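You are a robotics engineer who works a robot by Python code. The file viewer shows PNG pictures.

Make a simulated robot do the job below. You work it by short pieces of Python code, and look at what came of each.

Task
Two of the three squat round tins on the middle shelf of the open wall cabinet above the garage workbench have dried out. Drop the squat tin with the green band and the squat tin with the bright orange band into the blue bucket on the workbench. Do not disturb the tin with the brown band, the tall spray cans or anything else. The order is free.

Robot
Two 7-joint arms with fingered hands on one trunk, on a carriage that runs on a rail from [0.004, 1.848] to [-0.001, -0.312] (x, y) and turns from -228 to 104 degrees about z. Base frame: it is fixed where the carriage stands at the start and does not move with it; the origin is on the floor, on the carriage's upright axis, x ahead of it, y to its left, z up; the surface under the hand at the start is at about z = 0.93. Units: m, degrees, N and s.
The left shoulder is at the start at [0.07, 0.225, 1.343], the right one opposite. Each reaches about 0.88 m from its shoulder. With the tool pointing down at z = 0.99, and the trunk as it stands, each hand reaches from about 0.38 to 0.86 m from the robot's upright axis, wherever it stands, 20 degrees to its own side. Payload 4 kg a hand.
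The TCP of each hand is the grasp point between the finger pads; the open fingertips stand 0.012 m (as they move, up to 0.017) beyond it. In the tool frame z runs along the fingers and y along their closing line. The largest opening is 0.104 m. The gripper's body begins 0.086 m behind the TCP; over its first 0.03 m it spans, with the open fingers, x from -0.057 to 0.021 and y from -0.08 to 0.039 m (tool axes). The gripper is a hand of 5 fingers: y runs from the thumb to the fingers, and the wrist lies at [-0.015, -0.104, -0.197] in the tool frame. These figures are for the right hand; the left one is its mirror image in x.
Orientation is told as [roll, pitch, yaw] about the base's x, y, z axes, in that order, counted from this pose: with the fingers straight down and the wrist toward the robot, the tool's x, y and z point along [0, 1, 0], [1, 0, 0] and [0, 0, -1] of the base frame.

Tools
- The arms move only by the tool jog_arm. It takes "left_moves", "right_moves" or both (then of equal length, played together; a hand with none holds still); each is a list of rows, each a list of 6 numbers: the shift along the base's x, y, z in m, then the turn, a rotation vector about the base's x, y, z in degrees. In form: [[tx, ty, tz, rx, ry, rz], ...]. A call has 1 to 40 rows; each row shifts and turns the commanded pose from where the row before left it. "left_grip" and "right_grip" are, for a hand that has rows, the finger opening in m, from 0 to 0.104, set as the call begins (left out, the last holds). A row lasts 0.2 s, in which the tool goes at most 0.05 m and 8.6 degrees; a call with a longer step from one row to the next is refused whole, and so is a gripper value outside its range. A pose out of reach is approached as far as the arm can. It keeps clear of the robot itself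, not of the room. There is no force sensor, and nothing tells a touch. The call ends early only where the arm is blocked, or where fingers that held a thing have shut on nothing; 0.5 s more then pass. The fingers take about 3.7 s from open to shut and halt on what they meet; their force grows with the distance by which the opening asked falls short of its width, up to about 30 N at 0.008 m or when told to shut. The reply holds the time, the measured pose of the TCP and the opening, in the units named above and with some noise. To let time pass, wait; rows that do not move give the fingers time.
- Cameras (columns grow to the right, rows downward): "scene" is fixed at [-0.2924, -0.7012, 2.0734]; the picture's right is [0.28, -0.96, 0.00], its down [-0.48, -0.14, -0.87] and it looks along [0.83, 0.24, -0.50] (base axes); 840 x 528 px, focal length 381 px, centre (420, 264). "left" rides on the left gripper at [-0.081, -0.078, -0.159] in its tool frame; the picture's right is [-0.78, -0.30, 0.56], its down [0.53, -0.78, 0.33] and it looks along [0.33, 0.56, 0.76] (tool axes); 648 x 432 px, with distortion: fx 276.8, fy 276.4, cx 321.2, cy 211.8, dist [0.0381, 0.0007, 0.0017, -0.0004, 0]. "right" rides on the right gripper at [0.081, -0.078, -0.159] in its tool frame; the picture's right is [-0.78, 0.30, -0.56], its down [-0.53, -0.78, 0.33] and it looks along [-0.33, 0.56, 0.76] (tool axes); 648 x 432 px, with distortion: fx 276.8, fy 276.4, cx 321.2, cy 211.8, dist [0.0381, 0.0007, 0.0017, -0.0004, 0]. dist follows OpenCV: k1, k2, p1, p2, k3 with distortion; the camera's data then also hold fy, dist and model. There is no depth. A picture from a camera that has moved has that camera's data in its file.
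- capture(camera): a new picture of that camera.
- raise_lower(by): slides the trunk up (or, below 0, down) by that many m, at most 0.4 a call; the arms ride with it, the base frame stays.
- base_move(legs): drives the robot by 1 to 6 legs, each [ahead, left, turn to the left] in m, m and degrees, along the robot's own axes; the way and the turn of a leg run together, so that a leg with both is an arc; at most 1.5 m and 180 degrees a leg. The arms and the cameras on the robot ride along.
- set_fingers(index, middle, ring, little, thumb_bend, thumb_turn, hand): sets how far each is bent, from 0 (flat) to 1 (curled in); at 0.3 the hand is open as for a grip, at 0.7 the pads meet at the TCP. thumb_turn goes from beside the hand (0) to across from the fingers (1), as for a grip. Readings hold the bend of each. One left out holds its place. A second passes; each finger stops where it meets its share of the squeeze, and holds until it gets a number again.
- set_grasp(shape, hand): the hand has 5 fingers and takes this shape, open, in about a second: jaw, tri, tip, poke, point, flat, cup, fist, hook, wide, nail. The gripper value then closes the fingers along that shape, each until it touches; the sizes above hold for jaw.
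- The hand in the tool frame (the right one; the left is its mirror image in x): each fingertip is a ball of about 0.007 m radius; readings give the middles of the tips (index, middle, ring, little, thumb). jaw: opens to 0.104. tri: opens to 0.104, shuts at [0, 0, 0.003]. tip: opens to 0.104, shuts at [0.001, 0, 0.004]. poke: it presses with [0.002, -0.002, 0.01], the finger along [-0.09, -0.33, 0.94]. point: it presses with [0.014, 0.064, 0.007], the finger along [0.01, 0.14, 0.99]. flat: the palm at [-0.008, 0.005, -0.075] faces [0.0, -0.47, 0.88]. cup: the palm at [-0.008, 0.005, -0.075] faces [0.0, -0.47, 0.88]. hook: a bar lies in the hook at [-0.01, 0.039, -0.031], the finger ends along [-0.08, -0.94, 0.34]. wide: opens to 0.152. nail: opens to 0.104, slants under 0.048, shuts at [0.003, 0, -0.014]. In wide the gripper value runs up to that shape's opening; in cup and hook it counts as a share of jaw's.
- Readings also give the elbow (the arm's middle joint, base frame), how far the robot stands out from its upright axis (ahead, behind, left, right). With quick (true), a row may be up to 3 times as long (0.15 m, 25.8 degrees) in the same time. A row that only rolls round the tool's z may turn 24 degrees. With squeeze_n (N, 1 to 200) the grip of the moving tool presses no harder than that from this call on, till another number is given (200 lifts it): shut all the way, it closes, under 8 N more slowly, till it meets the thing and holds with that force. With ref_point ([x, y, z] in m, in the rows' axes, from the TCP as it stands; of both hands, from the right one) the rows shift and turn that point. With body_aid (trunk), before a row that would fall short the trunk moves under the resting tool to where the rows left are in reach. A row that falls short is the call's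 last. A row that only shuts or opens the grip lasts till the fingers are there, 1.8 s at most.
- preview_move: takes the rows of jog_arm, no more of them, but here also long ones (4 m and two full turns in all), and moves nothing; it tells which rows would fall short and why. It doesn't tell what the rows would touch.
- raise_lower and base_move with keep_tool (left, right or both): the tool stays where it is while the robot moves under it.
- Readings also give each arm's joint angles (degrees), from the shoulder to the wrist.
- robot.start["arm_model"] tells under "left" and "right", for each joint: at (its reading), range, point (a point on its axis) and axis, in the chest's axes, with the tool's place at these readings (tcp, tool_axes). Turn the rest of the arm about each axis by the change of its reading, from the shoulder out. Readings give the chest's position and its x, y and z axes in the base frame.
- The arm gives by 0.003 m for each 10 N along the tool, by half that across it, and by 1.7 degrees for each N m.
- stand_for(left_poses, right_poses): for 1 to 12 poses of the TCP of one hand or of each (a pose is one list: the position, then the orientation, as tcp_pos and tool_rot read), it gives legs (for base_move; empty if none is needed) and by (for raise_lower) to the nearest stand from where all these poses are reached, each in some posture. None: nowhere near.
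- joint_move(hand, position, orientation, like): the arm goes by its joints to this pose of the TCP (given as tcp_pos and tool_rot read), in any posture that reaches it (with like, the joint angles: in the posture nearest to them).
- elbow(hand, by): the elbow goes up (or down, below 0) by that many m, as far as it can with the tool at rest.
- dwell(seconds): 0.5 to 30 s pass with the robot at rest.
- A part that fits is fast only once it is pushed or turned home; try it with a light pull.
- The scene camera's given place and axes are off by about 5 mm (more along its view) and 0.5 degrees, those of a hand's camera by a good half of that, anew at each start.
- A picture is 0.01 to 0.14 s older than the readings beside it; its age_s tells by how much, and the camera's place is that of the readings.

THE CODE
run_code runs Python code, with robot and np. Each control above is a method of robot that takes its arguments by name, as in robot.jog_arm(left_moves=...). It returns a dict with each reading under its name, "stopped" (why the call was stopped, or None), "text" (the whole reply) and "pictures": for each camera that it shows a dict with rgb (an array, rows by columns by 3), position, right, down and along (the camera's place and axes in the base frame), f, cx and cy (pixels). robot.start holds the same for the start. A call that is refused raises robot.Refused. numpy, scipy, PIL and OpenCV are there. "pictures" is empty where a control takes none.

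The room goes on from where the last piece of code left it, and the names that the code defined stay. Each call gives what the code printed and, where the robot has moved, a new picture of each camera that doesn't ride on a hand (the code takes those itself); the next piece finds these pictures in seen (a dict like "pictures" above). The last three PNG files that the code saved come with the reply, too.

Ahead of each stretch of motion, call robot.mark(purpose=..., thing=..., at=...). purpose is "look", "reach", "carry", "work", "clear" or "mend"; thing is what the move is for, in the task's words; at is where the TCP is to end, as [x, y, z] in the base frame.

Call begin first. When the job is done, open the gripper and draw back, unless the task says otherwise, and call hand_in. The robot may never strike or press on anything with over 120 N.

Request:
begin()

```text
The code runs in /workdir/runs/start0.
time: 0.0
left_tcp_pos: [0.6316, -0.0502, 1.1311]
left_tool_rot: [0.0, 0.1, 0.0]
left_finger_gap: 0.1036
left_shape: jaw
left_bend: [0.3, 0.3, 0.3, 0.3, 0.3, 0.97]
left_fingertips: [[-0.0058, 0.0583, 0.003], [0.0114, 0.0586, 0.0039], [0.0271, 0.0607, 0.0], [0.0426, 0.0564, -0.0192], [0.0001, -0.0593, 0.002]]
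left_joint angles: [97.9, 8.6, -103.3, 81.7, -117.6, 70.2, -98.5]
left_elbow: [0.4066, 0.2551, 1.3849]
right_tcp_pos: [0.3041, -0.3338, 0.9805]
right_tool_rot: [0.1, 0.0, 0.0]
right_finger_gap: 0.1038
right_shape: jaw
right_bend: [0.3, 0.3, 0.3, 0.3, 0.3, 0.97]
right_fingertips: [[0.0065, 0.0583, 0.0033], [-0.0111, 0.0592, 0.004], [-0.0281, 0.0589, -0.0001], [-0.0429, 0.0572, -0.0191], [-0.0002, -0.0596, 0.0026]]
right_joint angles: [-40.7, 27.7, 23.9, 143.8, 31.3, -69.4, 10.0]
right_elbow: [-0.1094, -0.3899, 1.102]
trunk travel left (down, up): [-0.838, 0.102]
robot x, y, heading: [-0.0004, -0.0019, -0.0]
stands out: [0.707, 0.228, 2.068, 0.533]
chest position: [0.0003, 0.001, 1.3438]
chest axes: [[1.0, 0.0, 0.0], [0.0, 1.0, 0.0], [0.0, 0.0, 1.0]]
at 0 s; pictures: scene
```

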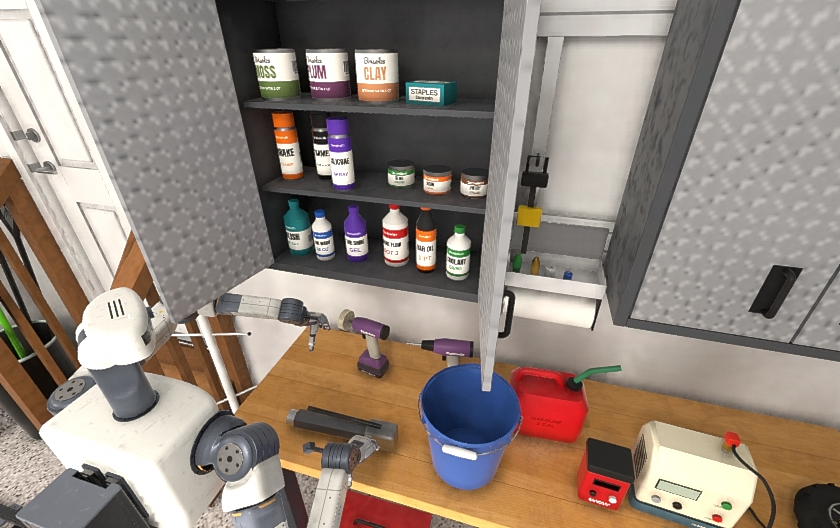

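```python
from PIL import Image
import cv2, json
s=robot.start
print(s.keys())
print(s['arm_model'])
p=s['pictures']['scene']
print({k:v for k,v in p.items() if k!='rgb'})
im=Image.fromarray(p['rgb'])
im.crop((230,90,560,310)).resize((1320,880),Image.LANCZOS).save('a.png')
L=robot.capture(camera='left'); R=robot.capture(camera='right')
print(L['text'])
print({k:v for k,v in L['pictures']['left'].items() if k!='rgb'})
Image.fromarray(L['pictures']['left']['rgb']).resize((1296,864),Image.LANCZOS).save('l.png')
Image.fromarray(R['pictures']['right']['rgb']).resize((1296,864),Image.LANCZOS).save('r.png')
```

```text
dict_keys(['stopped', 'text', 'time', 'left_tcp_pos', 'left_tool_rot', 'left_finger_gap', 'left_shape', 'left_bend', 'left_fingertips', 'left_joint angles', 'left_elbow', 'right_tcp_pos', 'right_tool_rot', 'right_finger_gap', 'right_shape', 'right_bend', 'right_fingertips', 'right_joint angles', 'right_elbow', 'trunk travel left (down, up)', 'robot x, y, heading', 'stands out', 'chest position', 'chest axes', 'pictures', 'arm_model'])
{'left': {'at': [97.88, 8.59, -103.34, 81.67, -117.65, 70.18, -98.53], 'range': [[-66.0, 170.0], [-23.0, 147.0], [-147.0, 147.0], [2.0, 144.0], [-164.0, 164.0], [-115.0, 115.0], [-172.0, 172.0]], 'point': [[0.07, 0.155, 0.0], [0.07, 0.225, 0.0], [0.1699, 0.2402, 0.0138], [0.4065, 0.2565, 0.0419], [0.4577, 0.167, 0.0261], [0.5264, -0.0354, -0.0145], [0.5595, -0.0354, -0.0585]], 'axis': [[0.0, -1.0, 0.0], [-0.1372, 0.0, 0.9905], [-0.9794, -0.1494, -0.1356], [0.0993, 0.2282, -0.9685], [-0.3157, 0.9303, 0.1868], [0.7898, 0.1485, 0.5951], [-0.6018, 0.0, 0.7987]], 'slides': [False, False, False, False, False, False, False], 'tcp': [0.6308, -0.0504, -0.2118], 'tool_axes': [[-0.0001, 1.0, 0.0], [1.0, 0.0001, -0.0001], [-0.0001, 0.0, -1.0]]},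 'right': {'at': [-40.68, 27.65, 23.89, 143.81, 31.33, -69.44, 10.0], 'range': [[-66.0, 170.0], [-23.0, 147.0], [-147.0, 147.0], [2.0, 144.0], [-164.0, 164.0], [-115.0, 115.0], [-172.0, 172.0]], 'point': [[0.07, -0.155, 0.0], [0.07, -0.225, 0.0], [0.0111, -0.2723, -0.0685], [-0.11, -0.39, -0.2374], [-0.0066, -0.3846, -0.2246], [0.1996, -0.3492, -0.1649], [0.2327, -0.3491, -0.2088]], 'axis': [[0.0, -1.0, 0.0], [-0.7583, 0.0, 0.6519], [-0.5774, -0.4641, -0.6717], [-0.0305, -0.8099, 0.5858], [0.9477, 0.1628, 0.2744], [0.1391, -0.9848, 0.1039], [0.6018, 0.0007, -0.7987]], 'slides': [False, False, False, False, False, False, False], 'tcp': [0.304, -0.334, -0.3621], 'tool_axes': [[-0.0004, 1.0, 0.0006], [1.0, 0.0004, -0.0001], [-0.0001, 0.0006, -1.0]]}}
{'position': array([-0.2924, -0.7012,  2.0734]), 'right': array([ 0.2822, -0.9593,  0.    ]), 'down': array([-0.4808, -0.1414, -0.8654]), 'along': array([ 0.8302,  0.2442, -0.5011]), 'f': 380.7, 'cx': 420.0, 'cy': 264.0, 'age_s': 0.035}
taken
{'position': array([ 0.5521, -0.1302,  1.2911]), 'right': array([-0.2954, -0.7762, -0.557 ]), 'down': array([-0.7779,  0.5339, -0.3314]), 'along': array([ 0.5546,  0.3354, -0.7615]), 'f': 276.8, 'cx': 321.2, 'cy': 211.8, 'fy': 276.4, 'dist': array([ 0.0381,  0.0007,  0.0017, -0.0004,  0.    ]), 'model': 'radial', 'age_s': 0.016}
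at 0 s; pictures: a.png, l.png, r.png
```

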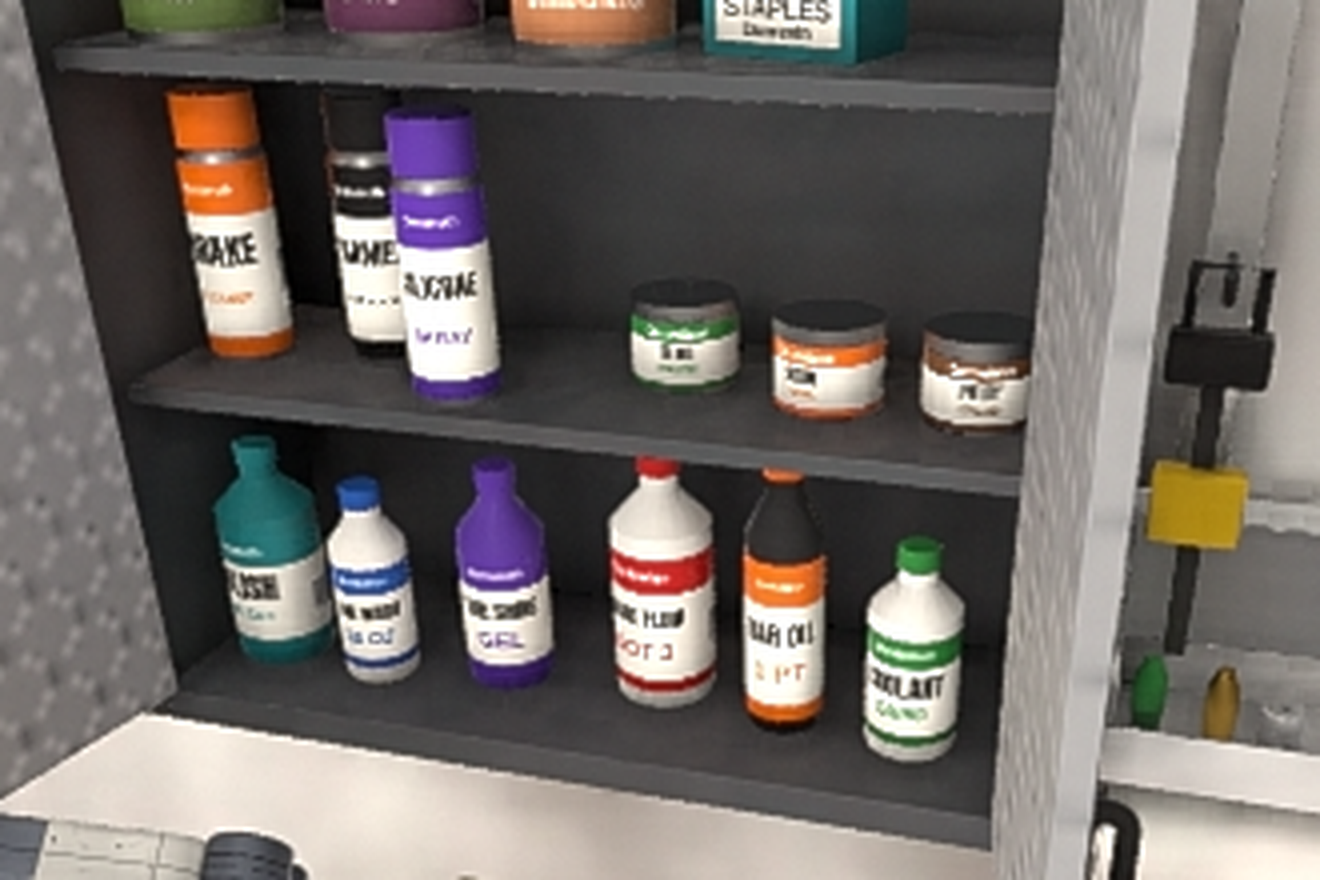

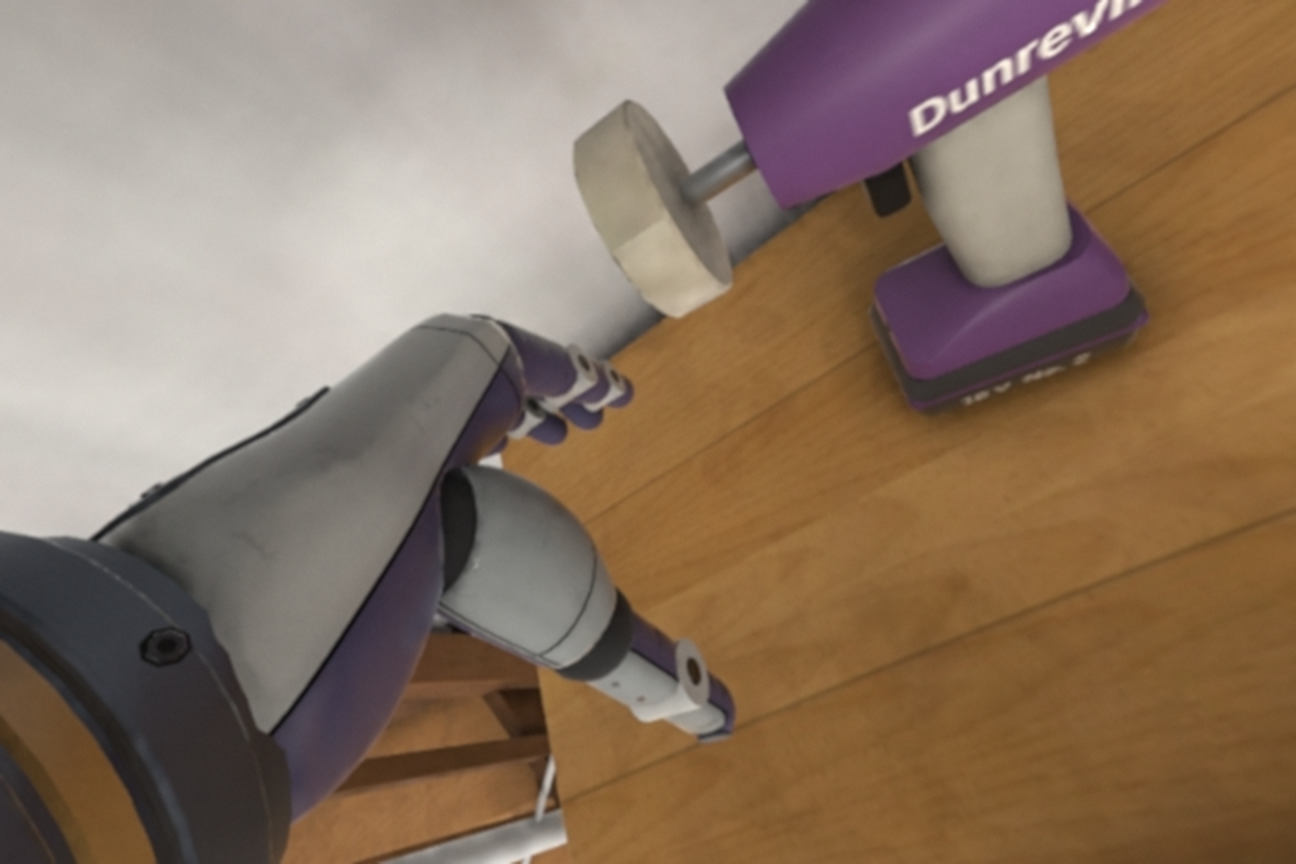

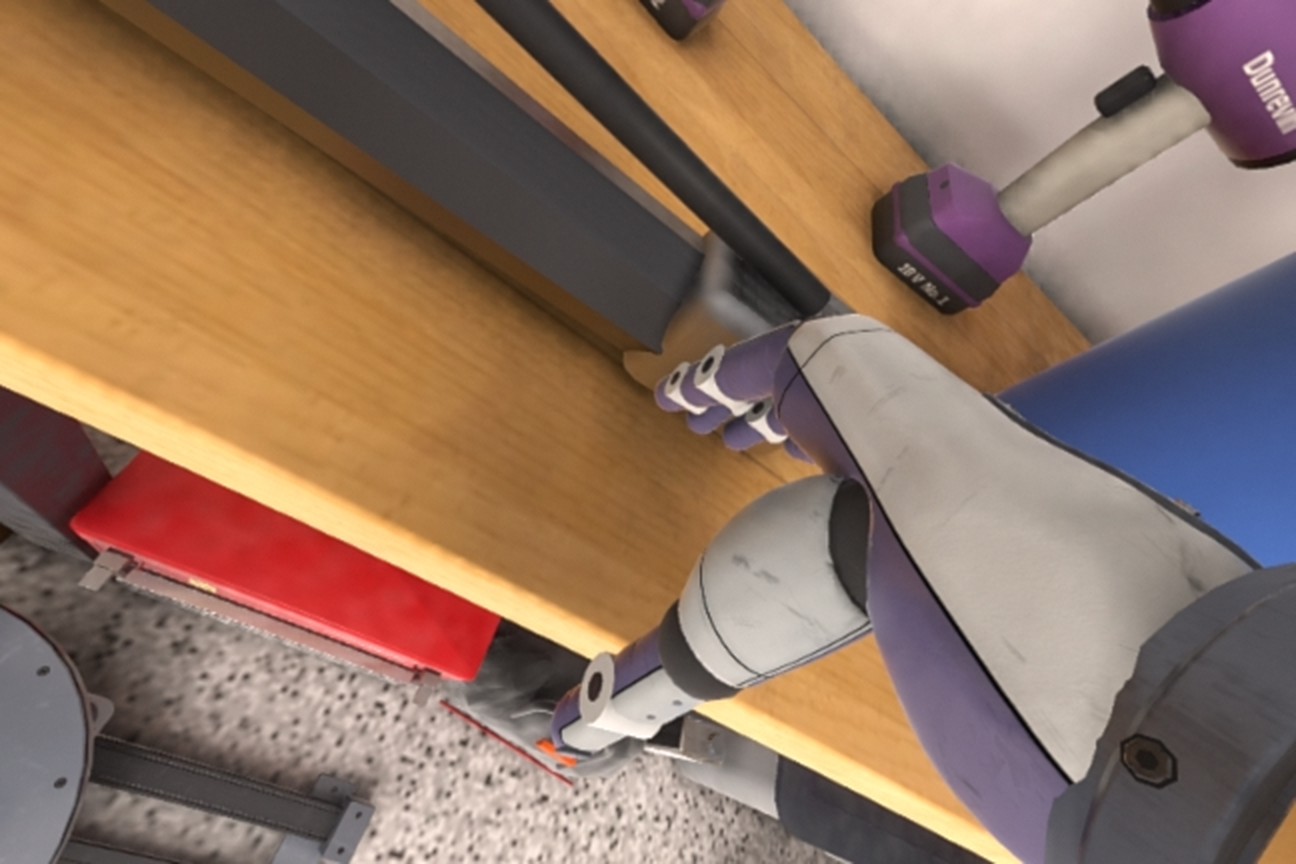

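```python
S0=s['pictures']['scene']; L0=L['pictures']['left']; R0=R['pictures']['right']
def ray(c,u,v):
    if 'dist' in c:
        K=np.array([[c['f'],0,c['cx']],[0,c['fy'],c['cy']],[0,0,1]])
        x,y=cv2.undistortPoints(np.array([[[u,v]]],float),K,np.array(c['dist'],float))[0,0]
    else:
        x=(u-c['cx'])/c['f']; y=(v-c['cy'])/c['f']
    d=np.array(c['along'])+x*np.array(c['right'])+y*np.array(c['down'])
    return np.array(c['position']),d/np.linalg.norm(d)
def hit(c,u,v,ax,val):
    o,d=ray(c,u,v); t=(val-o[ax])/d[ax]; return o+t*d
def proj(c,P):
    P=np.atleast_2d(P)-np.array(c['position'])
    X=np.stack([P@np.array(c['right']),P@np.array(c['down']),P@np.array(c['along'])],1)
    if 'dist' in c:
        K=np.array([[c['f'],0,c['cx']],[0,c['fy'],c['cy']],[0,0,1]])
        return cv2.projectPoints(X,np.zeros(3),np.zeros(3),K,np.array(c['dist'],float))[0][:,0]
    return np.stack([c['cx']+c['f']*X[:,0]/X[:,2],c['cy']+c['f']*X[:,1]/X[:,2]],1)
def tri(*rs):
    A=np.zeros((3,3));b=np.zeros(3)
    for o,d in rs:
        M=np.eye(3)-np.outer(d,d);A+=M;b+=M@o
    P=np.linalg.solve(A,b)
    return P,[float(np.linalg.norm(np.cross(P-o,d))) for o,d in rs]
def crop(c,box,k,name,grid=10):
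    from PIL import ImageDraw
    im=Image.fromarray(c['rgb']).crop(box); im=im.resize((im.width*k,im.height*k),Image.BICUBIC)
    d=ImageDraw.Draw(im)
    for u in range((box[0]//grid+1)*grid,box[2],grid):
        x=(u-box[0]+.5)*k; d.line([x,0,x,8],fill='yellow'); d.text((x-8,10),str(u),fill='yellow')
    for v in range((box[1]//grid+1)*grid,box[3],grid):
        y=(v-box[1]+.5)*k; d.line([0,y,8,y],fill='yellow'); d.text((10,y-5),str(v),fill='yellow')
    im.save(name)
np.set_printoptions(precision=4,suppress=True)
for n,(u,v) in dict(back1=(305,327),back2=(640,388),back3=(838,422),front1=(238,415),front2=(290,468),front3=(480,525),bucket_front=(462,489)).items():
    print(n,hit(S0,u,v,2,.93))
print('Lcam wall',hit(L0,330,160,2,.93),hit(L0,400,110,2,.93), 'R',hit(R0,400,10,2,.93),hit(R0,540,168,2,.93))
crop(S0,(400,340,560,500),6,'a.png')
crop(S0,(370,140,510,230),9,'b.png')
crop(S0,(130,0,560,400),3,'c.png',20)
```

```text
back1 [0.8884 0.2049 0.93  ]
back2 [ 0.9294 -1.2214  0.93  ]
back3 [ 0.9577 -1.8546  0.93  ]
front1 [0.3909 0.1746 0.93  ]
front2 [ 0.2719 -0.1134  0.93  ]
front3 [ 0.2771 -0.7053  0.93  ]
bucket_front [ 0.3593 -0.6393  0.93  ]
Lcam wall [ 0.9    -0.0241  0.93  ] [ 0.8943 -0.1663  0.93  ] R [ 0.9051 -0.3489  0.93  ] [ 0.9009 -0.8881  0.93  ]
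at 0 s; pictures: a.png, b.png, c.png
```

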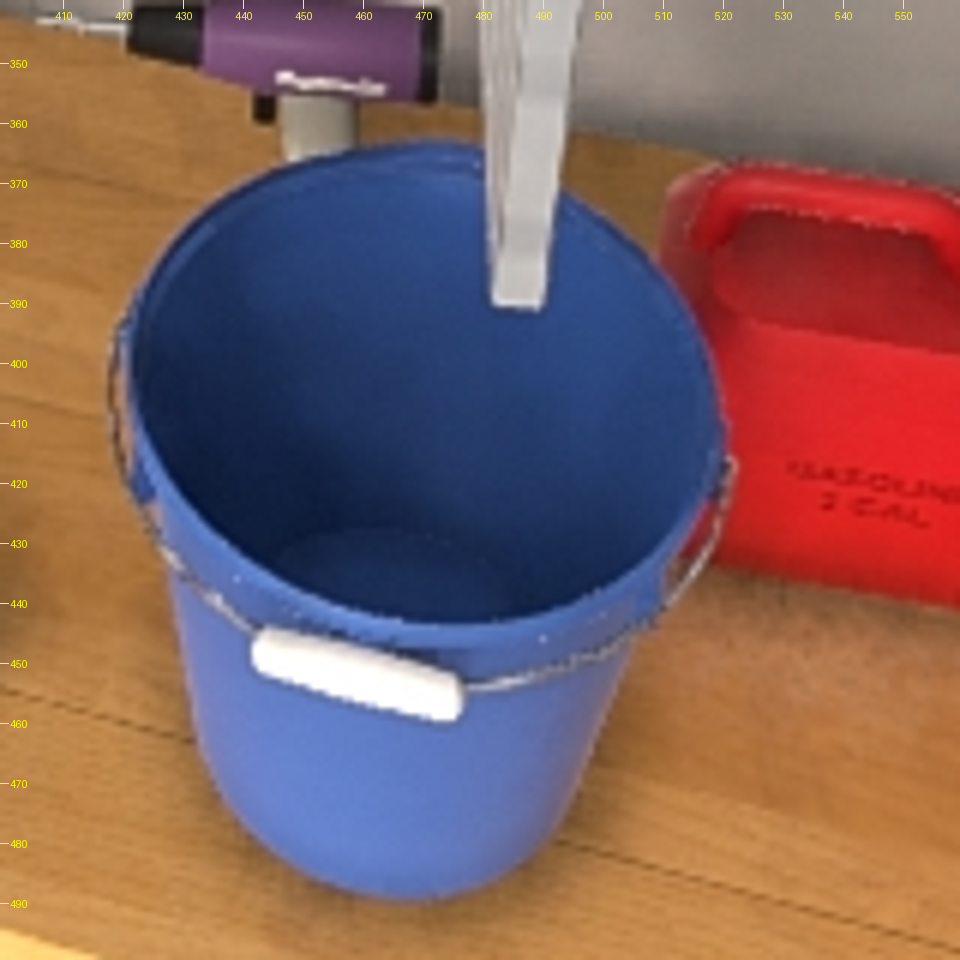

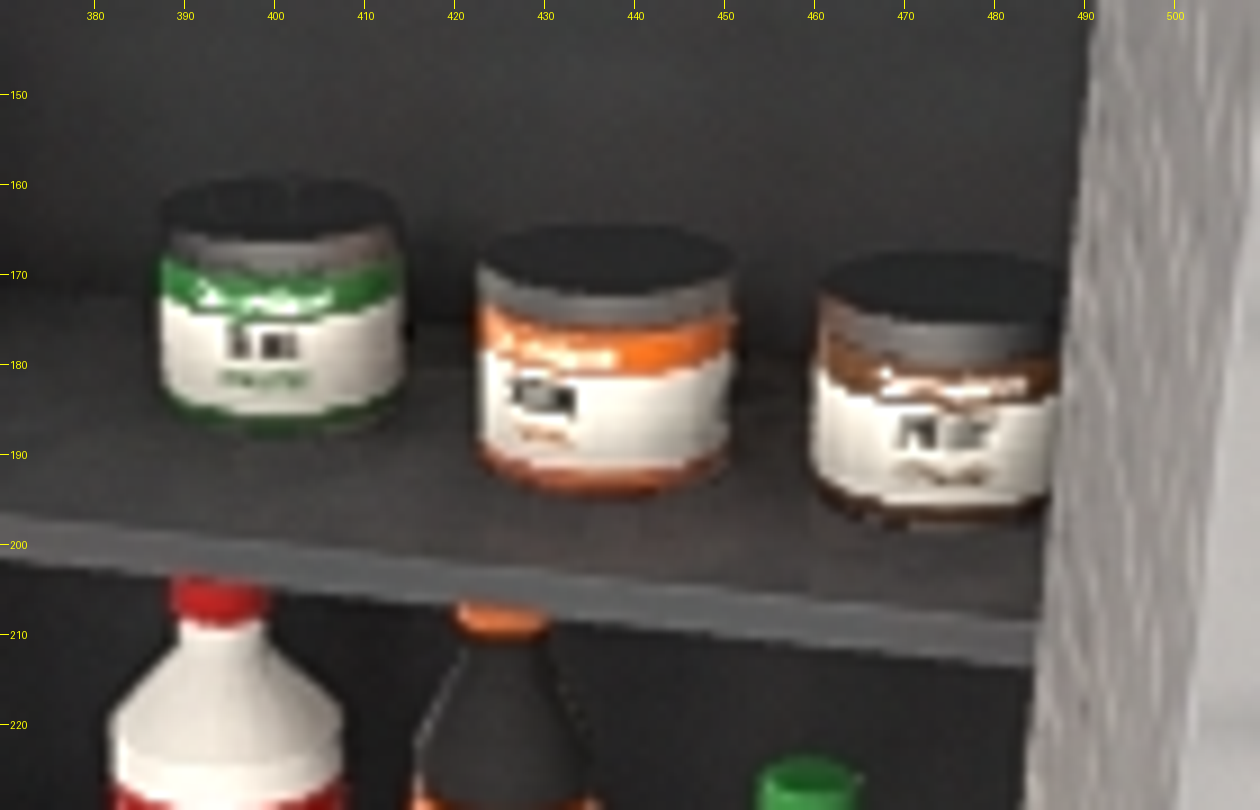

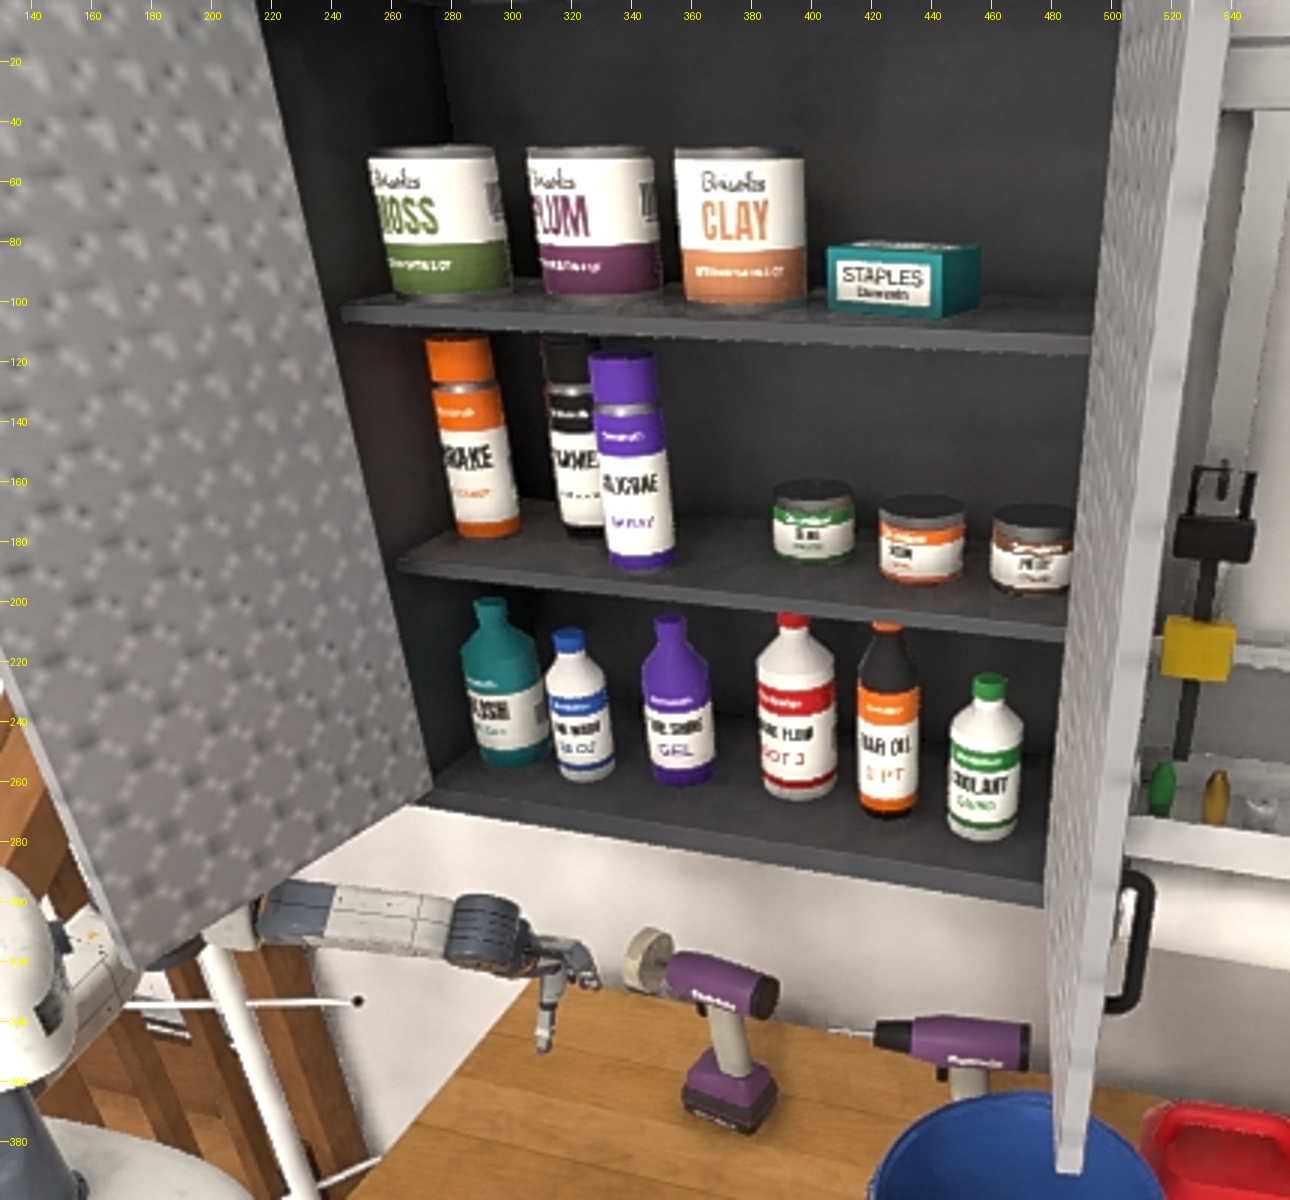

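```python
ims=[robot.capture(camera='scene')['pictures']['scene']['rgb'].astype(float) for i in range(8)]
avg=np.mean(ims,0)
SA=dict(S0); SA['rgb']=avg.astype(np.uint8)
SB=dict(S0); SB['rgb']=np.clip((avg-15)*3.2,0,255).astype(np.uint8)
crop(SB,(235,80,385,300),6,'a.png')
crop(SB,(360,80,510,310),6,'b.png')
```

```text
at 0 s; pictures: a.png, b.png
```

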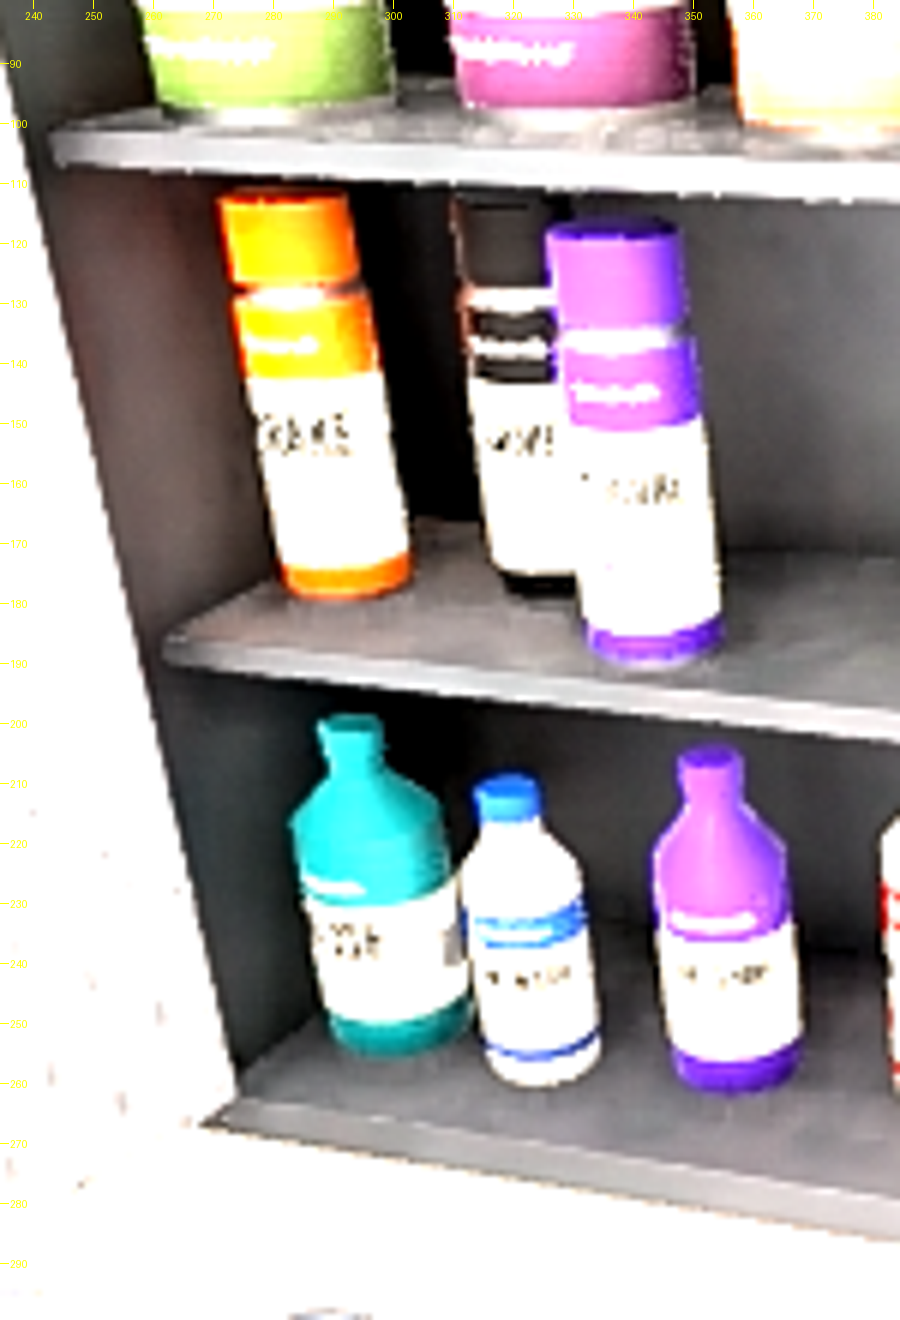

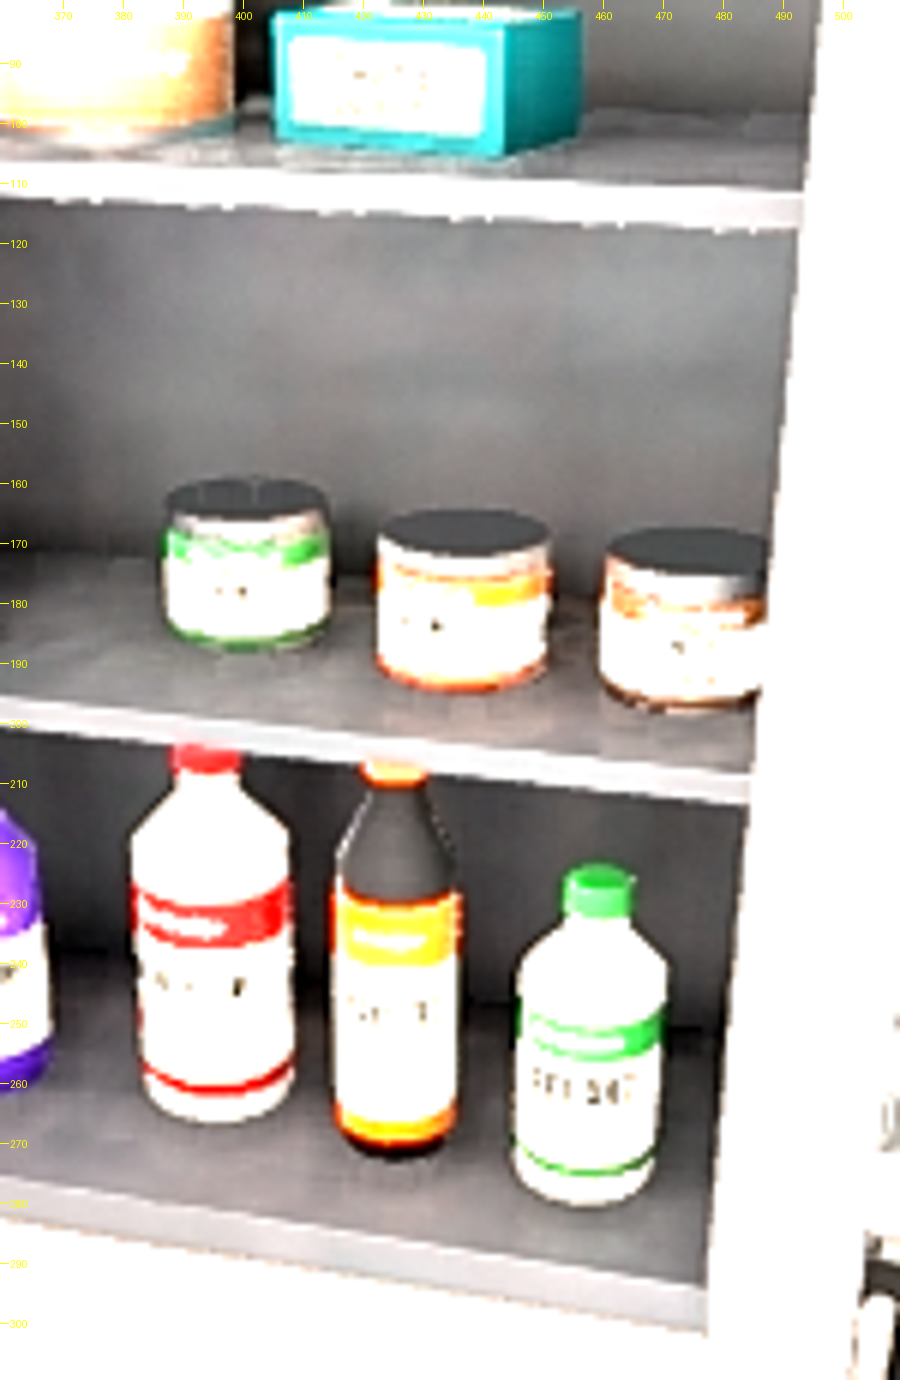

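```python
for xb in (0.88,0.895):
    print('back',xb)
    zs={}
    for n,pts in dict(top=[(305,92.5),(353,94.5),(402,96),(480,98.5)],mid=[(308,166),(365,171),(418,175.5),(455,179)],bot=[(338,233),(375,238),(442,246.5),(475,251)]).items():
        P=np.array([hit(S0,u,v,0,xb) for u,v in pts]); zs[n]=P[:,2].mean(); print(n,P[:,2])
    for n,pts in dict(top=[(243,102),(360,106.5),(493,112)],mid=[(261.5,186.5),(360,196),(485,208.5)],bot=[(274,262.5),(360,275.5),(477,294)]).items():
        print(n,'front',[hit(S0,u,v,2,zs[n]) for u,v in pts])
    for n,(u,v,w,vt) in dict(g=(400.7,187.6,27.3,166),o=(436.4,194.7,28.8,172),b=(474,198.2,29,175)).items():
        P=hit(S0,u,v,2,zs['mid']); dep=(P-S0['position'])@S0['along']+0.03
        D=w*dep/S0['f']; h=P-S0['position'];h[2]=0;h/=np.linalg.norm(h)
        print(n,'front',P,'D',D,'centre',P+h*D/2,'top',hit(S0,u,vt,0,P[0]))
    zb=zs['bot']-0.02
    print('doorR',hit(S0,482,390,2,zb),hit(S0,490,391,2,zb),hit(S0,477,301,2,zb),'doorL',hit(S0,175,323,2,zb),hit(S0,268,267,2,zb))
from scipy.optimize import least_squares
bot=[(432,463),(437,475),(447,484),(457,488),(468,489.5),(480,486),(490,477.5),(496,468)]
rim=[(420.5,400),(425,385),(440,371),(460,363.5),(472,362.5),(500,373),(515,392),(520.5,412),(512,432),(497,444),(476,447),(455,443),(435,431),(423,415)]
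def circ(P):
    r=least_squares(lambda x:np.hypot(P[:,0]-x[0],P[:,1]-x[1])-x[2],[*P[:,:2].mean(0),.1]);return r.x,np.abs(r.fun).max()
print(circ(np.array([hit(S0,u,v,2,.93) for u,v in bot])))
for z in (1.12,1.15,1.18,1.21,1.24): print(z,circ(np.array([hit(S0,u,v,2,z) for u,v in rim])))
```

```text
back 0.88
top [1.9378 1.9369 1.9376 1.9383]
mid [1.6987 1.6989 1.6995 1.6988]
bot [1.449  1.4488 1.4507 1.4504]
top front [array([0.6311, 0.0657, 1.9376]), array([ 0.6419, -0.2705,  1.9376]), array([ 0.6468, -0.5994,  1.9376])]
mid front [array([0.6417, 0.0736, 1.699 ]), array([ 0.6494, -0.2467,  1.699 ]), array([ 0.6548, -0.6003,  1.699 ])]
bot front [array([0.6147, 0.0665, 1.4497]), array([ 0.6198, -0.2386,  1.4497]), array([ 0.6219, -0.6032,  1.4497])]
g front [ 0.7509 -0.3339  1.699 ] D 0.08415114922951877 centre [ 0.7906 -0.3199  1.699 ] top [ 0.7509 -0.3356  1.7644]
o front [ 0.721  -0.4521  1.699 ] D 0.08471124353867808 centre [ 0.7621 -0.4419  1.699 ] top [ 0.721  -0.4506  1.7647]
b front [ 0.723 -0.56   1.699] D 0.08342077967075699 centre [ 0.7643 -0.5543  1.699 ] top [ 0.723  -0.5553  1.7646]
doorR [ 0.2936 -0.6675  1.4297] [ 0.2958 -0.6844  1.4297] [ 0.6158 -0.6057  1.4297] doorL [0.2893 0.1496 1.4297] [0.6121 0.0922 1.4297]
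back 0.895
top [1.936  1.9352 1.9358 1.9366]
mid [1.6939 1.6941 1.6947 1.694 ]
bot [1.441  1.4408 1.4428 1.4424]
top front [array([0.6429, 0.0755, 1.9359]), array([ 0.6539, -0.265 ,  1.9359]), array([ 0.6588, -0.598 ,  1.9359])]
mid front [array([0.6536, 0.0835, 1.6942]), array([ 0.6614, -0.2409,  1.6942]), array([ 0.6669, -0.599 ,  1.6942])]
bot front [array([0.6263, 0.0763, 1.4418]), array([ 0.6315, -0.2326,  1.4418]), array([ 0.6336, -0.602 ,  1.4418])]
g front [ 0.7643 -0.3292  1.6942] D 0.08520027728726079 centre [ 0.8045 -0.315   1.6942] top [ 0.7643 -0.331   1.7604]
o front [ 0.734  -0.4489  1.6942] D 0.08576602526836821 centre [ 0.7756 -0.4386  1.6942] top [ 0.734  -0.4474  1.7608]
b front [ 0.736  -0.5582  1.6942] D 0.08445884921634769 centre [ 0.7778 -0.5524  1.6942] top [ 0.736  -0.5534  1.7607]
doorR [ 0.3009 -0.6671  1.4218] [ 0.3031 -0.6842  1.4218] [ 0.6271 -0.6045  1.4218] doorL [0.2965 0.1602 1.4218] [0.6233 0.1021 1.4218]
(array([ 0.4618, -0.623 ,  0.1039]), np.float64(0.002147923381577349))
1.12 (array([ 0.5251, -0.6225,  0.1552]), np.float64(0.0076257214159717035))
1.15 (array([ 0.4994, -0.6249,  0.1503]), np.float64(0.007385767938071053))
1.18 (array([ 0.4737, -0.6274,  0.1454]), np.float64(0.007145814458948435))
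1.21 (array([ 0.448 , -0.6299,  0.1405]), np.float64(0.0069058609824259876))
1.24 (array([ 0.4222, -0.6324,  0.1356]), np.float64(0.006665907507233809))
at 0 s; pictures: none, as the robot has not moved
```

```python
from scipy.spatial.transform import Rotation as Ro, Slerp
RB=np.array([[0,1,0],[1,0,0],[0,0,-1.]]).T
def R_of(rpy): return Ro.from_euler('xyz',rpy,degrees=True).as_matrix()@RB
def rpy_of(R): return Ro.from_matrix(R@RB.T).as_euler('xyz',degrees=True)
H=np.array([[0,0,1],[0,-1,0],[1,0,0.]]).T
def hand(yaw,pitch,roll):
    # roll>0: thumb lower
    return Ro.from_euler('z',yaw,degrees=True).as_matrix()@Ro.from_euler('x',-roll,degrees=True).as_matrix()@Ro.from_euler('y',pitch,degrees=True).as_matrix()@H
tips=np.array([[0.006,0.059,0.003],[-0.011,0.059,0.004],[-0.028,0.06,0],[-0.043,0.057,-0.019],[0,-0.06,0.002]])
W=np.array([-0.015,-0.104,-0.197]); C=np.array([0.081,-0.078,-0.159])
for pr in [(20,0),(20,6),(25,5)]:
    Rg=hand(0,*pr); print(pr,(tips@Rg.T)[:,2],Rg@W,Rg@C)
for n,(u,v) in dict(purple=(343,190),black=(327,179),orangecan=(292,179.5)).items(): print(n,hit(S0,u,v,2,1.697))
Po=np.array([0.769,-0.44,1.745]); Pg=np.array([0.797,-0.318,1.745])
for nm,P,Rg in [('o',Po,hand(-15,20,5)),('o0',Po,hand(-5,20,5)),('g',Pg,hand(15,20,5)),('b',np.array([.46,-.61,1.16]),hand(-15,50,5))]:
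    print(nm,P+Rg@W,np.linalg.norm(P+Rg@W-[.07,-.225,1.445]),rpy_of(Rg))
    r=robot.stand_for(right_poses=[list(P)+list(rpy_of(Rg))]); print(r['text'] if r else r)
def row(P0,R0_,P1,R1): return list(map(float,np.r_[P1-P0,Ro.from_matrix(R1@R0_.T).as_rotvec(degrees=True)]))
r=robot.preview_move(right_moves=[row(np.array(s['right_tcp_pos']),R_of(s['right_tool_rot']),np.array([.55,-.40,1.66]),hand(-15,20,5))]); print(r)
r=robot.preview_move(left_moves=[[-.2,.2,-.08,0,0,0]]); print(r)
```

```text
(20, 0) [ 0.0046 -0.0117 -0.0263 -0.0339 -0.0007] [-0.1902  0.104   0.0533] [-0.1217  0.078   0.1305]
(20, 6) [ 0.0108 -0.0055 -0.0199 -0.0278 -0.007 ] [-0.1902  0.109   0.0421] [-0.1217  0.0912  0.1216]
(25, 5) [ 0.0093 -0.0065 -0.0201 -0.0259 -0.0061] [-0.1849  0.1097  0.0603] [-0.1099  0.09    0.1333]
purple [ 0.6875 -0.1746  1.697 ]
black [ 0.7695 -0.0776  1.697 ]
orangecan [0.7332 0.0273 1.697 ]
o [ 0.6132 -0.2862  1.789 ] 0.6459196965557362 [  70.   -5. -105.]
legs: [[-0.0003, -0.15, 0.0], [0.0, 0.0, 60.0]]
by: 0.1
o0 [ 0.5889 -0.3156  1.789 ] 0.6291407787435515 [ 70.  -5. -95.]
legs: [[-0.0001, -0.0769, 0.0], [0.0, 0.0, 30.0]]
by: 0.1
g [ 0.5852 -0.2627  1.789 ] 0.6206563349624351 [ 70.  -5. -75.]
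legs: [[-0.0001, -0.0769, 0.0], [0.0, 0.0, 30.0]]
by: 0.1
b [ 0.3566 -0.4623  1.2917] 0.40242738933369415 [  40.   -5. -105.]
legs: []
by: 0.0
{'stopped': None, 'text': 'right hand would fall short: row 1 (row 1: joint 4 at its end (1 is at the shoulder); short by 0.723 m and 117.0 degrees; another posture of the arm reaches the last pose; with body_aid the robot looks for a place from which the rows are in reach)\nright fingertips at the last pose, as now bent (base frame): [[0.54, -0.457, 1.67], [0.534, -0.458, 1.654], [0.525, -0.457, 1.639], [0.503, -0.449, 1.631], [0.567, -0.344, 1.654]]', 'right hand would fall short': 'row 1 (row 1: joint 4 at its end (1 is at the shoulder); short by 0.723 m and 117.0 degrees; another posture of the arm reaches the last pose; with body_aid the robot looks for a place from which the rows are in reach)', 'right fingertips at the last pose, as now bent (base frame)': [[0.54, -0.457, 1.67], [0.534, -0.458, 1.654], [0.525, -0.457, 1.639], [0.503, -0.449, 1.631], [0.567, -0.344, 1.654]], 'pictures': {}}
{'stopped': None, 'text': 'every row is in reach\nleft fingertips at the last pose, as now bent (base frame): [[0.489, 0.144, 1.048], [0.49, 0.161, 1.047], [0.491, 0.178, 1.051], [0.488, 0.193, 1.07], [0.372, 0.15, 1.049]]', 'every row is in reach': '', 'left fingertips at the last pose, as now bent (base frame)': [[0.489, 0.144, 1.048], [0.49, 0.161, 1.047], [0.491, 0.178, 1.051], [0.488, 0.193, 1.07], [0.372, 0.15, 1.049]], 'pictures': {}}
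at 0 s; pictures: scene
```

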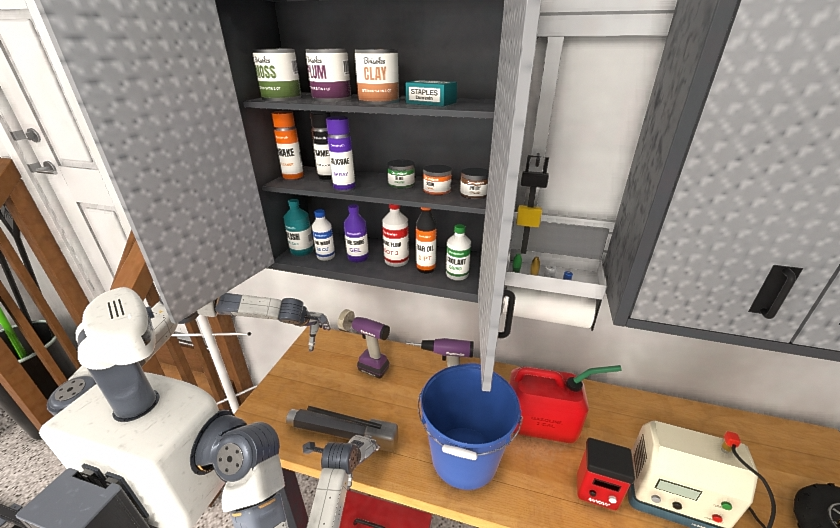

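```python
AM=s['arm_model']
def fk(side,q,cp=np.array([0,0,1.3438]),hd=0):
    m=AM[side]; Rc=Ro.from_euler('z',hd,degrees=True).as_matrix(); Rr=Rc.copy(); t=np.array(cp,float); pts=[]
    for i in range(7):
        p=np.array(m['point'][i]); a=np.array(m['axis'][i]); a=a/np.linalg.norm(a)
        pts.append(Rr@p+t)
        Ri=Ro.from_rotvec(a*np.radians(q[i]-m['at'][i])).as_matrix()
        t=t+Rr@(p-Ri@p); Rr=Rr@Ri
    return Rr@np.array(m['tcp'])+t,Rr@np.array(m['tool_axes']).T,np.array(pts)
def ik(side,P,Rt,q0,cp=np.array([0,0,1.3438]),hd=0,w=2e-5):
    rg=np.array(AM[side]['range']); q0=np.clip(q0,rg[:,0]+.01,rg[:,1]-.01)
    def f(q):
        p,Rr,_=fk(side,q,cp,hd); return np.r_[p-P,0.3*Ro.from_matrix(Rr@Rt.T).as_rotvec(),w*(q-q0)]
    r=least_squares(f,q0,bounds=(rg[:,0],rg[:,1])); return r.x,np.linalg.norm(r.fun[:6])
for q4 in (2,15,30,45,60,120,144):
    _,_,pts=fk('right',[0,0,0,q4,0,0,0]); print(q4,np.linalg.norm(pts[5]-pts[1]))
print(fk('right',[0,0,0,0,0,0,0]))
for hd,y in [(0,0),(0,-.08),(15,-.05),(20,-.08),(20,-.15),(30,-.08)]:
    cp=np.array([0,y,1.4438])
    for nm,P,Rg in [('o',Po,hand(-15,20,5)),('g',Pg,hand(15,20,5)),('b',np.array([.46,-.61,1.16]),hand(-15,50,5))]:
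        q,e=ik('right',P,Rg,np.array([90,20,0,50,0,0,0.]) if nm!='b' else np.array([10,30,0,90,0,0,0.]),cp,hd); _,_,pts=fk('right',q,cp,hd)
        print(hd,y,nm,q.round(0),round(e,4),'elbow',pts[3].round(3),'d',round(np.linalg.norm(pts[5]-pts[1]),3))
crop(SA,(0,230,330,528),4,'a.png',20)
```

```text
2 0.6605310935540618
15 0.6595154075404969
30 0.6478236094238339
45 0.625058409959584
60 0.5916105952390767
120 0.36503171773832094
144 0.2427340542310368
(array([ 0.0347, -0.21  ,  0.4635]), array([[-0.    ,  0.7987, -0.6018],
       [ 1.    , -0.    , -0.    ],
       [-0.    , -0.6018, -0.7987]]), array([[ 0.07  , -0.155 ,  1.3438],
       [ 0.07  , -0.225 ,  1.3438],
       [ 0.07  , -0.225 ,  1.2418],
       [ 0.09  , -0.2251,  1.0038],
       [ 0.0699, -0.225 ,  0.9014],
       [ 0.07  , -0.2251,  0.6839],
       [ 0.07  , -0.225 ,  0.6289]]))
0 0 o [107.   7.  -7.  31. -44. -76. 106.] 0.0 elbow [ 0.386 -0.267  1.564] d 0.646
0 0 g [102.  -1.  12.  47. -32. -70.  80.] 0.0 elbow [ 0.399 -0.222  1.531] d 0.621
0 0 b [ 27.  -6.  55. 112. -30. -64.  51.] 0.0 elbow [ 0.233 -0.205  1.146] d 0.402
0 -0.08 o [107.   1.  -9.  33. -47. -82. 109.] 0.0 elbow [ 0.39  -0.306  1.559] d 0.644
0 -0.08 g [101.  -8.   8.  47. -36. -73.  87.] 0.0 elbow [ 0.397 -0.263  1.529] d 0.621
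0 -0.08 b [ 24. -19.  49. 121. -38. -63.  54.] 0.0 elbow [ 0.217 -0.21   1.152] d 0.36
15 -0.05 o [ 98.  14.   7.  57. -58. -82.  90.] 0.0 elbow [ 0.46  -0.247  1.51 ] d 0.598
15 -0.05 g [ 97.   3.  21.  66. -43. -77.  68.] 0.0 elbow [ 0.455 -0.186  1.506] d 0.575
15 -0.05 b [ 24.  -6.  72. 123. -25. -66.  45.] 0.0 elbow [ 0.262 -0.198  1.136] d 0.349
20 -0.08 o [ 97.  15.   9.  63. -62. -83.  86.] 0.0 elbow [ 0.477 -0.244  1.502] d 0.584
20 -0.08 g [ 97.   3.  22.  71. -47. -79.  66.] 0.0 elbow [ 0.466 -0.179  1.503] d 0.561
20 -0.08 b [ 24.  -7.  77. 128. -24. -67.  45.] 0.0 elbow [ 0.267 -0.197  1.134] d 0.326
20 -0.15 o [ 96.  10.   5.  62. -64. -88.  91.] 0.0 elbow [ 0.474 -0.282  1.5  ] d 0.586
20 -0.15 g [ 96.  -1.  17.  69. -50. -80.  74.] 0.0 elbow [ 0.458 -0.22   1.498] d 0.566
20 -0.15 b [ 23. -19.  71. 135. -32. -64.  50.] 0.0 elbow [ 0.238 -0.202  1.146] d 0.29
30 -0.08 o [ 96.  22.  16.  71. -66. -80.  77.] 0.0 elbow [ 0.507 -0.203  1.498] d 0.561
30 -0.08 g [ 99.  10.  28.  78. -50. -79.  57.] 0.0 elbow [ 0.49  -0.134  1.511] d 0.538
30 -0.08 b [ 22.  -0.  93. 128. -16. -68.  40.] 0.0 elbow [ 0.295 -0.193  1.129] d 0.326
at 0 s; pictures: a.png
```

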